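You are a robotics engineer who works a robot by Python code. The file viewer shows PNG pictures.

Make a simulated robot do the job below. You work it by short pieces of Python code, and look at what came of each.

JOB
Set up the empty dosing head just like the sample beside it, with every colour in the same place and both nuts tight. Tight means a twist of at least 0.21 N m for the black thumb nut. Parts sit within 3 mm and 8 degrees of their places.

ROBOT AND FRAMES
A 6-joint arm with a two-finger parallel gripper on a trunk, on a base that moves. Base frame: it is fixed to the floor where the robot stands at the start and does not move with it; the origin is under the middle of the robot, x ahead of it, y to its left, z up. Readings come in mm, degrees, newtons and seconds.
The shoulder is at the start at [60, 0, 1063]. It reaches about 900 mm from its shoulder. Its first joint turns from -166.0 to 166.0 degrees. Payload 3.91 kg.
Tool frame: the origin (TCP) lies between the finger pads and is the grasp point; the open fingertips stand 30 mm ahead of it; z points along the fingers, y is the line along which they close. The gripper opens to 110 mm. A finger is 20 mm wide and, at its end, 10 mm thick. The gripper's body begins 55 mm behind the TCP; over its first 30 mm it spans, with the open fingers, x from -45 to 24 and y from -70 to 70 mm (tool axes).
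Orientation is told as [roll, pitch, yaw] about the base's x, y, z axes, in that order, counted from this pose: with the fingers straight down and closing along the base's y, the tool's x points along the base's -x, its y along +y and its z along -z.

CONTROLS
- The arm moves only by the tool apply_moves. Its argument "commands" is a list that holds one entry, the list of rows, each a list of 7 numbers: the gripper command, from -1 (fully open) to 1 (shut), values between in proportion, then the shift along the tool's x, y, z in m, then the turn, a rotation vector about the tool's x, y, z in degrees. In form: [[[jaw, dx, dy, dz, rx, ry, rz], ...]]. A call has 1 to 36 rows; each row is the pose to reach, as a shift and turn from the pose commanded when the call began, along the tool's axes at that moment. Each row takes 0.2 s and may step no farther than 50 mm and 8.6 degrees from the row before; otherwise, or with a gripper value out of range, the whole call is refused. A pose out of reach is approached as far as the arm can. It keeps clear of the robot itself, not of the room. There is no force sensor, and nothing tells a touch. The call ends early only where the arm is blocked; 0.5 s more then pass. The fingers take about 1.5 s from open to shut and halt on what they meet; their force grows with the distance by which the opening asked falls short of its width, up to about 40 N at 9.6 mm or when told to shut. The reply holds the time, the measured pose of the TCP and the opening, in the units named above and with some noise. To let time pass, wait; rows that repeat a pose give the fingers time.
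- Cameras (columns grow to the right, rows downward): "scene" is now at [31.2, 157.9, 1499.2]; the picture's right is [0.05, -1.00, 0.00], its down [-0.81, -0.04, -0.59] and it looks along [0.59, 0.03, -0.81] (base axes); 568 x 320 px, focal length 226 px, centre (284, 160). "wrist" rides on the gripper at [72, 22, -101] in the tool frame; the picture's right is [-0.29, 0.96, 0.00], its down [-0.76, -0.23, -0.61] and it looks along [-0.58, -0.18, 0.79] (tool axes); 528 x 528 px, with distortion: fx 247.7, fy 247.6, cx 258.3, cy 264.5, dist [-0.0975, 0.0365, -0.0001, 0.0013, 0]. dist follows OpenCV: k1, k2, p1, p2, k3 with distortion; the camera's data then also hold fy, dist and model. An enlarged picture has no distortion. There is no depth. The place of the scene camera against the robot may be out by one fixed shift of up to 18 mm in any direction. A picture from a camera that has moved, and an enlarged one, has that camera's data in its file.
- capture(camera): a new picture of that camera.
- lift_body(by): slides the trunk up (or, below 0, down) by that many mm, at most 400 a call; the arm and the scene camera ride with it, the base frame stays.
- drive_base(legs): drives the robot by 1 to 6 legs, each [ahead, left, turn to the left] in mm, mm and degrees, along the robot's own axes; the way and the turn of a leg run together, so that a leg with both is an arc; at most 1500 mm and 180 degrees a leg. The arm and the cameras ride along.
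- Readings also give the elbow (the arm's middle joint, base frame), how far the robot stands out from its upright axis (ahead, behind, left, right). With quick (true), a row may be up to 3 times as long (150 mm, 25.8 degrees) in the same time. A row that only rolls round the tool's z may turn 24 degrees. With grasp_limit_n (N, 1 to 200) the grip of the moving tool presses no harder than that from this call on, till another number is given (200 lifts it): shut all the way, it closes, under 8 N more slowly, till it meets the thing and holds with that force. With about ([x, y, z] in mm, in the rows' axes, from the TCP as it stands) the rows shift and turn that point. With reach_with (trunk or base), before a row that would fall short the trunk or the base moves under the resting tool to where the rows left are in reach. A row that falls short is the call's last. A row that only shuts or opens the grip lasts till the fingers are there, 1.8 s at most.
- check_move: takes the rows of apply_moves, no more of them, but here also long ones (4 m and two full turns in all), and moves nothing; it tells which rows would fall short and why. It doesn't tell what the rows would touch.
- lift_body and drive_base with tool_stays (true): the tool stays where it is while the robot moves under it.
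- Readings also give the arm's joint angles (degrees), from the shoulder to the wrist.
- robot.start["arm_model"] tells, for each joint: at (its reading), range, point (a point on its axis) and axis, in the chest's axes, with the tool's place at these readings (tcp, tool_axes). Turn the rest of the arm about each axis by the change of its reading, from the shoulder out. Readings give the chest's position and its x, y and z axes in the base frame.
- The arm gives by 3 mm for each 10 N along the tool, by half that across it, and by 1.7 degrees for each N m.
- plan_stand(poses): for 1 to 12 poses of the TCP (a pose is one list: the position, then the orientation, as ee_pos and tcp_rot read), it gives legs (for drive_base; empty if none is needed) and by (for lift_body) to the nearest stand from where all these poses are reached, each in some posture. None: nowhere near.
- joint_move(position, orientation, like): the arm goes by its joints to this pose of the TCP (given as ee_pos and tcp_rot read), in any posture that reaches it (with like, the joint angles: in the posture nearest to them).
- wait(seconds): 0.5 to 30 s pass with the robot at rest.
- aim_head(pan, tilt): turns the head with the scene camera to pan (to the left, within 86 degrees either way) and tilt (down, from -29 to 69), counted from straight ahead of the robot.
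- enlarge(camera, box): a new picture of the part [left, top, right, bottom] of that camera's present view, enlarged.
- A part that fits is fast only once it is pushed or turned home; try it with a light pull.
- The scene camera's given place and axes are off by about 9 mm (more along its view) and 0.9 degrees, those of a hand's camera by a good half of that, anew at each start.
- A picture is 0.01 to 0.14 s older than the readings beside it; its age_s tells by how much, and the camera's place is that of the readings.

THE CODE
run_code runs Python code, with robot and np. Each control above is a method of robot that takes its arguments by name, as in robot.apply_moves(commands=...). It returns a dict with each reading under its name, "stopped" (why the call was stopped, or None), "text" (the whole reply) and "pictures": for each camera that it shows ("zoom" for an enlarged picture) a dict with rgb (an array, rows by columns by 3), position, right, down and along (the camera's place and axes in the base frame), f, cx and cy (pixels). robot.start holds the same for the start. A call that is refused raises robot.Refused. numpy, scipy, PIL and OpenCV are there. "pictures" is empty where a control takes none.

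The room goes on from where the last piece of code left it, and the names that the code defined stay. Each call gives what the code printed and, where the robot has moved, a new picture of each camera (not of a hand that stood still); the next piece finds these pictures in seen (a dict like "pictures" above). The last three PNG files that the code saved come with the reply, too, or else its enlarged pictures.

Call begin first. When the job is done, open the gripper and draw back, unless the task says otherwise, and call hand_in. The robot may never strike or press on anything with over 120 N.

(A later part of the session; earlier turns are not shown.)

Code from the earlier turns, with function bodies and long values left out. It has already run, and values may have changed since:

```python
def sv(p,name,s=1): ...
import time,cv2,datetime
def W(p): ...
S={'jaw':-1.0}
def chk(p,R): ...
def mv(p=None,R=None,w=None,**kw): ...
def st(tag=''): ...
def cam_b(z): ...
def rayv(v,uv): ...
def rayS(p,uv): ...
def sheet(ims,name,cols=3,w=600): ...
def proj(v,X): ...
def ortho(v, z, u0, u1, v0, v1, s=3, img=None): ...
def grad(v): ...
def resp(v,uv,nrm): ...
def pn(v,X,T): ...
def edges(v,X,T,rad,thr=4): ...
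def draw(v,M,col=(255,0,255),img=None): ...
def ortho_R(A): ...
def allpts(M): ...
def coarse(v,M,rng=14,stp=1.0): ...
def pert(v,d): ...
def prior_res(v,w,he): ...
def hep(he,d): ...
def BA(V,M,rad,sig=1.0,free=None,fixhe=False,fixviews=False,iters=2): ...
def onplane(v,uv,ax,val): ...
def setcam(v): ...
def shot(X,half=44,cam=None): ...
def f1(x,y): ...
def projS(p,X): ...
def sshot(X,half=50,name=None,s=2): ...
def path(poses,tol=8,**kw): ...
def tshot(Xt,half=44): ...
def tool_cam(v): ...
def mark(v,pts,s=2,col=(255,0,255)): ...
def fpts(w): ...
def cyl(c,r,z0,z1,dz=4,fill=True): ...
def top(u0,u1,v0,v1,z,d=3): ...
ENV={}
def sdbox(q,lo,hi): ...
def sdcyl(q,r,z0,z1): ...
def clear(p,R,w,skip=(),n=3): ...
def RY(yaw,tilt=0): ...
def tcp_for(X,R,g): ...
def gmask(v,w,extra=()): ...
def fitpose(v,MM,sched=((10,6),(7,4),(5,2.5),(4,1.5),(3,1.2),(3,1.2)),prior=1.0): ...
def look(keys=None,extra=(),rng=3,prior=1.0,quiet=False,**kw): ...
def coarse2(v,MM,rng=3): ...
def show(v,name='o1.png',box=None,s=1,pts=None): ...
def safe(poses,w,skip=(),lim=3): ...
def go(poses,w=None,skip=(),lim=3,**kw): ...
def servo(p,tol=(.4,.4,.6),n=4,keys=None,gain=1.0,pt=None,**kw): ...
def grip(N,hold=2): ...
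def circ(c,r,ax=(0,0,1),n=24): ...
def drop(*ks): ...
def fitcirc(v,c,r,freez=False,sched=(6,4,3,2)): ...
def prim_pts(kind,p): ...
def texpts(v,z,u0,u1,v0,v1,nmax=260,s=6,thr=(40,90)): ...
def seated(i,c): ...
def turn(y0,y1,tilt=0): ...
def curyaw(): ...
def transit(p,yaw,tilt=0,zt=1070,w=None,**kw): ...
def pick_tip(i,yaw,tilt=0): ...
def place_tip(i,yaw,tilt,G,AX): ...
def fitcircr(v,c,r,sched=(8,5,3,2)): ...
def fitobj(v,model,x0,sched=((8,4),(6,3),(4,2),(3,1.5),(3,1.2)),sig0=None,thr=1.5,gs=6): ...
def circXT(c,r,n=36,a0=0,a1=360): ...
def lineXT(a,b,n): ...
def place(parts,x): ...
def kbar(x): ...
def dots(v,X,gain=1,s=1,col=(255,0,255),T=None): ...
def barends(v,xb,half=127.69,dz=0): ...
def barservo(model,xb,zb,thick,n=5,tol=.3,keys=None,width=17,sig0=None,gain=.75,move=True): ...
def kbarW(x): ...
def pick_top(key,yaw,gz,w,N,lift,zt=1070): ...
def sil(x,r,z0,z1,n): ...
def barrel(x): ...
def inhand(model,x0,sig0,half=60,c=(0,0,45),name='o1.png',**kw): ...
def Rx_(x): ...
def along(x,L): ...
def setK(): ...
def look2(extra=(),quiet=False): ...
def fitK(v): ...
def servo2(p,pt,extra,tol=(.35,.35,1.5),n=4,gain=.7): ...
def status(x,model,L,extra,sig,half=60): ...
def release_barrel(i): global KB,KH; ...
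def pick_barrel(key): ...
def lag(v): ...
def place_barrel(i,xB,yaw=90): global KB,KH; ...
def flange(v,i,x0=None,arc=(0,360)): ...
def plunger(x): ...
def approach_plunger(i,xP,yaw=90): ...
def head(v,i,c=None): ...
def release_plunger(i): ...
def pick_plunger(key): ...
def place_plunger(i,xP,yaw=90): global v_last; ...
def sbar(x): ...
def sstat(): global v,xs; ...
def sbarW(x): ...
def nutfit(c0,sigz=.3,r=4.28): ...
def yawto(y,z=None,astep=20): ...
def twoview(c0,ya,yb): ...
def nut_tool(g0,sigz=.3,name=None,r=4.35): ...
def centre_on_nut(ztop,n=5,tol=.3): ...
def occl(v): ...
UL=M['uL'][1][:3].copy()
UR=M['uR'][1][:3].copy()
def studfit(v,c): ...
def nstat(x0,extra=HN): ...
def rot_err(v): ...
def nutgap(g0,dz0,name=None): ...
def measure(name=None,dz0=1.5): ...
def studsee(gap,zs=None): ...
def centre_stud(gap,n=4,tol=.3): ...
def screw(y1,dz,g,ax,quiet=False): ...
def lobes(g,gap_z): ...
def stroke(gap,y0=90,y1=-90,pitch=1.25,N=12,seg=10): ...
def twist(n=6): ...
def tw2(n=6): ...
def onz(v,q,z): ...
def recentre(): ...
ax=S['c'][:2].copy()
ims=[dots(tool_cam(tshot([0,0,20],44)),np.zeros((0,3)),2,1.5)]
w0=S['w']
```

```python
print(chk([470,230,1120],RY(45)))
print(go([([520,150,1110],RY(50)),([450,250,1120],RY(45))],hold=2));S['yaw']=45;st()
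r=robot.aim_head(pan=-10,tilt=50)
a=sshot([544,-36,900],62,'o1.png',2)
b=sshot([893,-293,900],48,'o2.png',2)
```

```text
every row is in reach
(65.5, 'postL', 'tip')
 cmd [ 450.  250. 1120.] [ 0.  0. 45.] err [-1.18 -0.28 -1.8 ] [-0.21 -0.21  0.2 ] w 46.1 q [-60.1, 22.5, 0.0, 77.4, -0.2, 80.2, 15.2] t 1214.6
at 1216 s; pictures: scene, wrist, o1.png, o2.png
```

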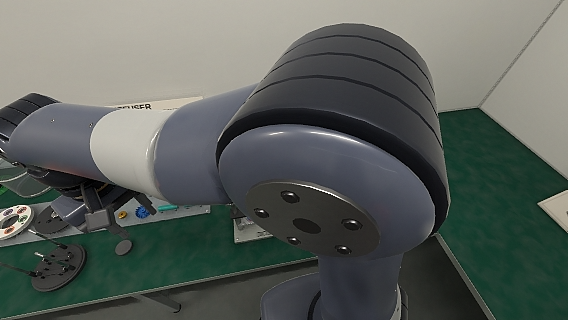

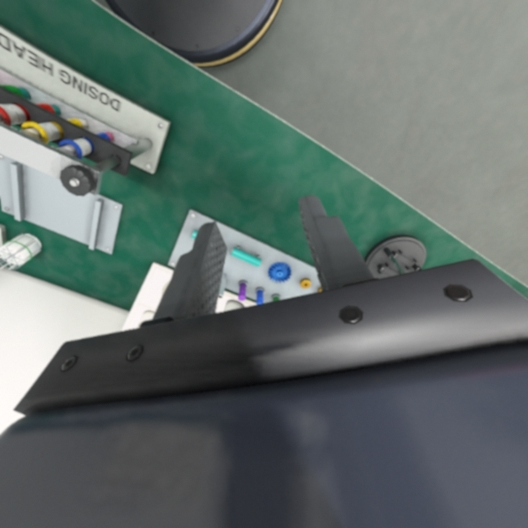

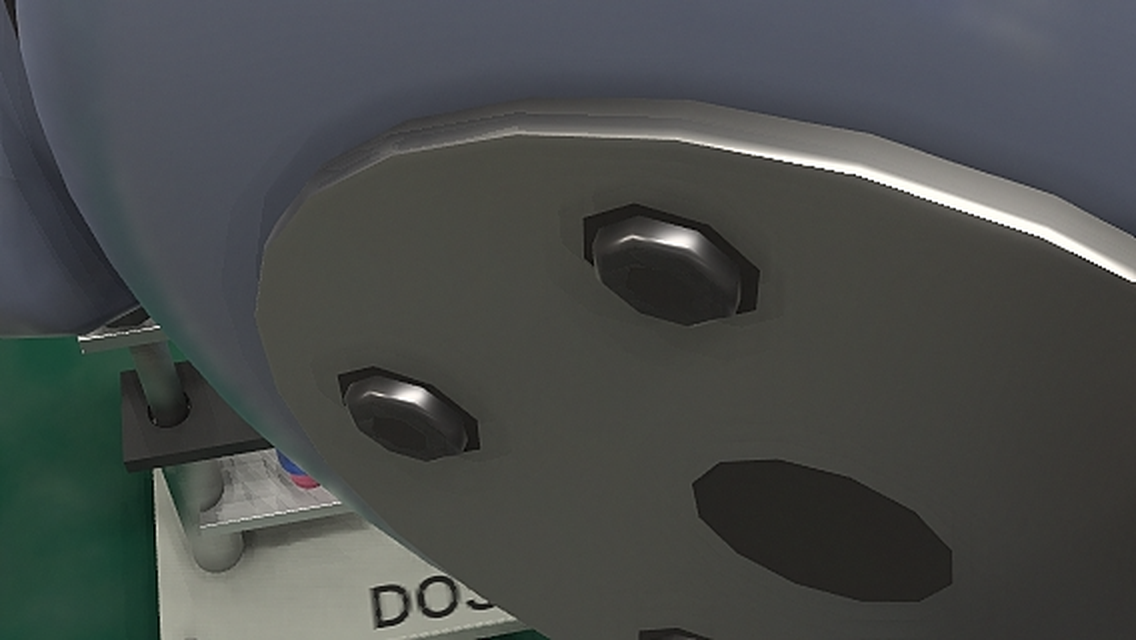

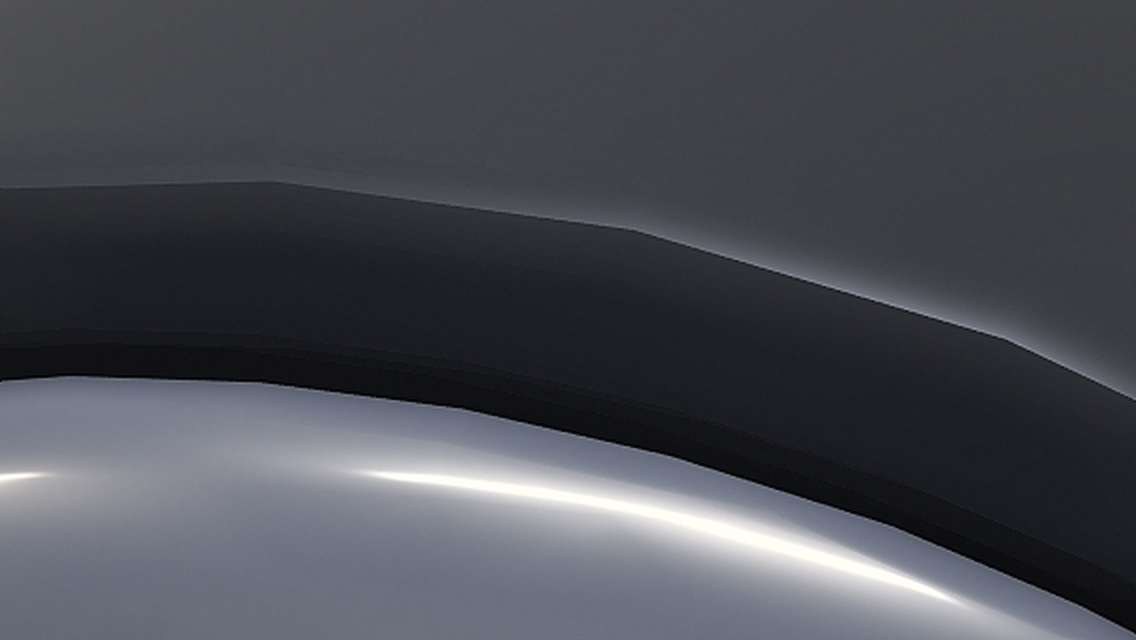

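```python
print(chk([480,-430,1130],RY(0)))
print(go([([560,60,1130],RY(20)),([570,-200,1130],RY(0)),([480,-430,1130],RY(-20))],hold=2));S['yaw']=-20;st()
a=sshot([544,-36,900],62,'o1.png',2)
b=sshot([893,-293,900],48,'o2.png',2)
```

```text
every row is in reach
(99,)
 cmd [ 480. -430. 1130.] [  0.   0. -20.] err [-0.58  3.3  -3.3 ] [-0.09  0.03  0.1 ] w 46.1 q [50.5, 14.2, 0.0, 86.1, -0.1, 79.6, -30.2] t 1220.9
at 1221 s; pictures: scene, wrist, o1.png, o2.png
```

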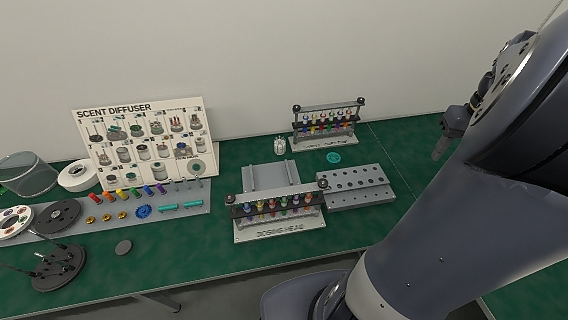

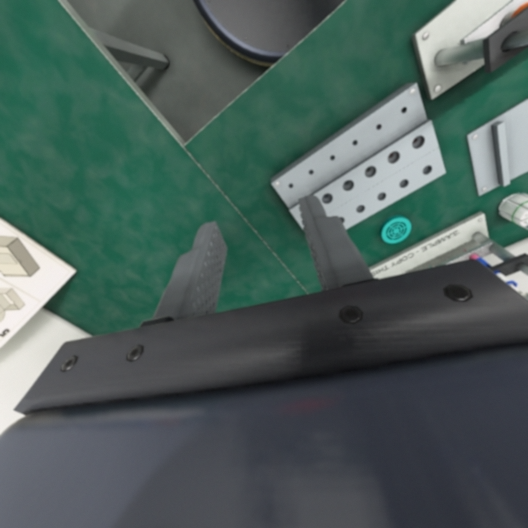

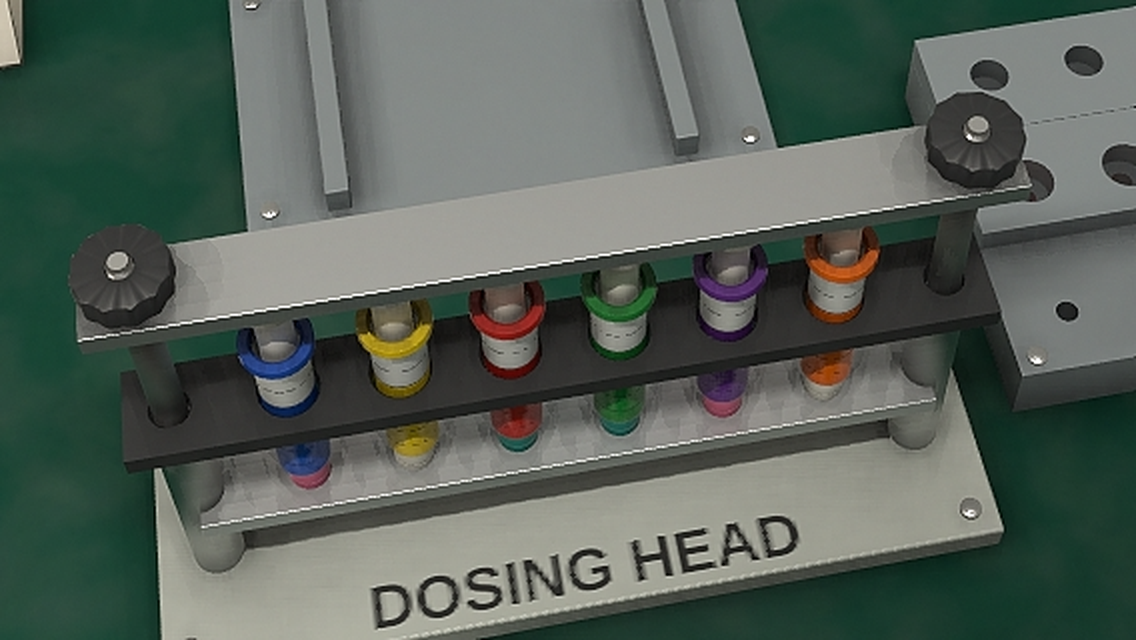

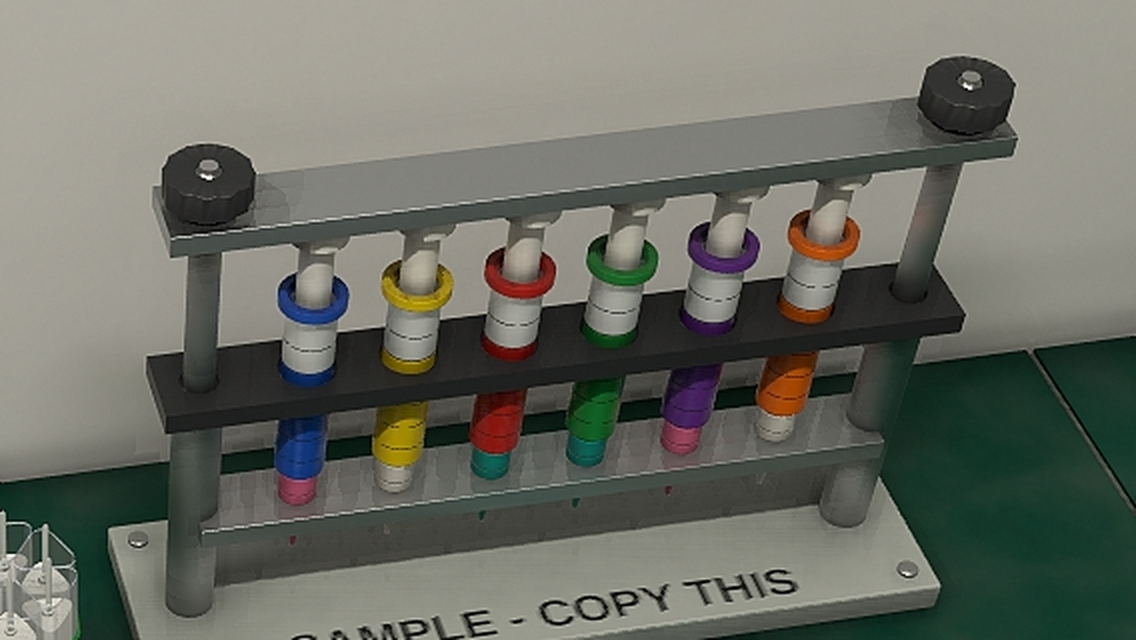

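```python
now=robot.capture(camera='scene')['pictures']['scene'];s0=robot.start['pictures']['scene']
def topview(sc):
    vv,uu=np.meshgrid(np.arange(800,-700,-1.5),np.arange(1000,400,-1.5))
    P=np.stack([uu,vv,np.full_like(uu,785)],-1).reshape(-1,3)
    Pb=np.array([W(p) for p in([0,0,0],[1,0,0],[0,1,0],[0,0,1])]);Q=Pb[0]+P@(Pb[1:]-Pb[0])-np.array(sc['position'])
    zc=Q@np.array(sc['along']);x=sc['cx']+sc['f']*(Q@np.array(sc['right']))/zc;y=sc['cy']+sc['f']*(Q@np.array(sc['down']))/zc
    return cv2.remap(sc['rgb'],x.reshape(uu.shape).astype(np.float32),y.reshape(uu.shape).astype(np.float32),cv2.INTER_CUBIC)
sv(np.vstack([topview(s0),topview(now)]),'o1.png',1.4)
```

```text
at 1221 s; pictures: o1.png
```

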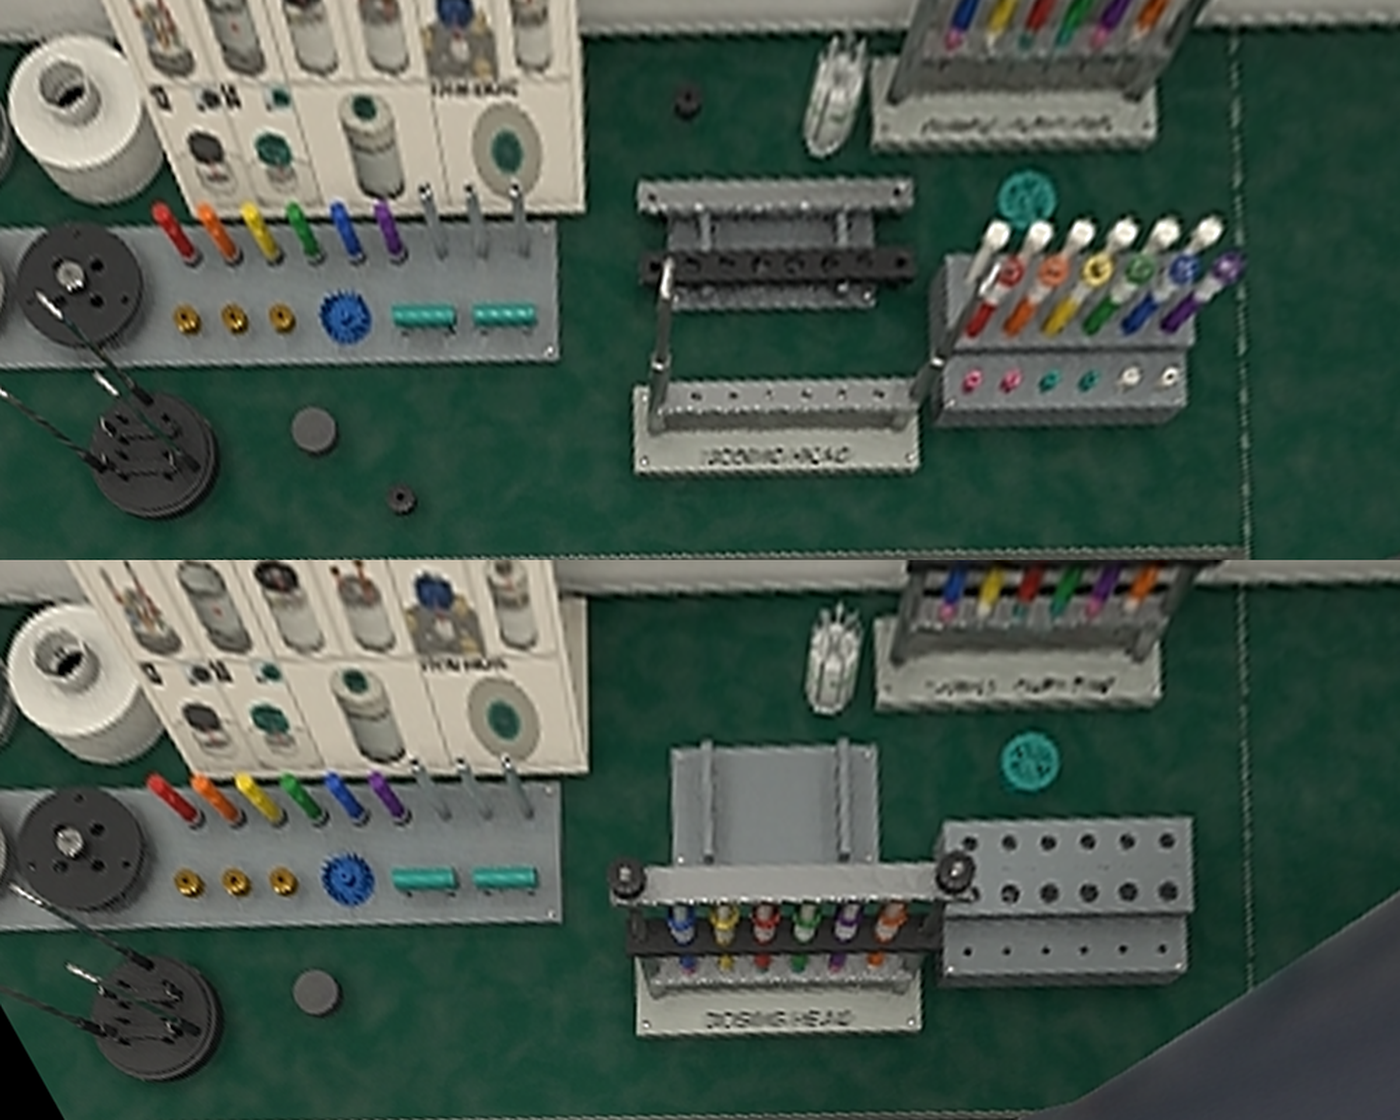

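```python
mv(w=108,hold=4);st()
```

```text
cmd [ 480. -430. 1130.] [  0.   0. -20.] err [-1.06  3.16 -3.2 ] [-0.09  0.03  0.1 ] w 107.7 q [50.6, 14.2, 0.0, 86.1, -0.1, 79.6, -30.3] t 1222.9
at 1223 s; pictures: scene, wrist
```

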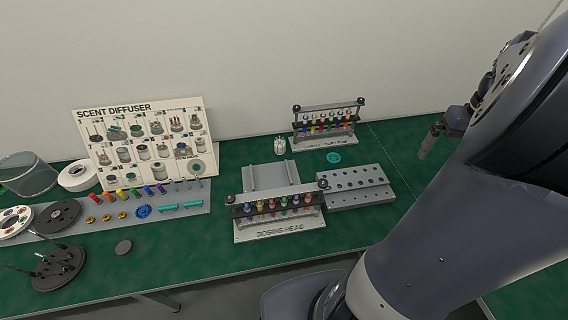

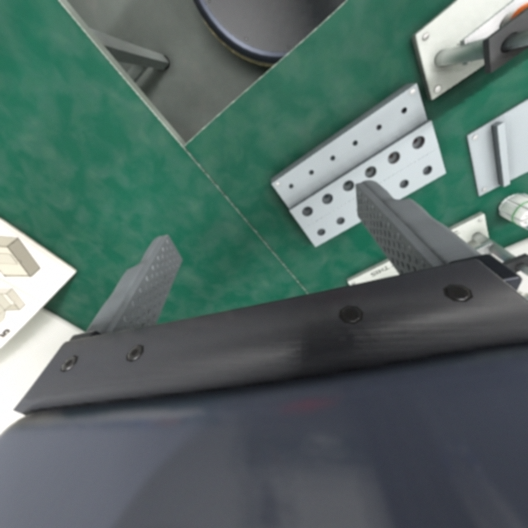

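Request:
hand_in()

```text
Handed in.
```

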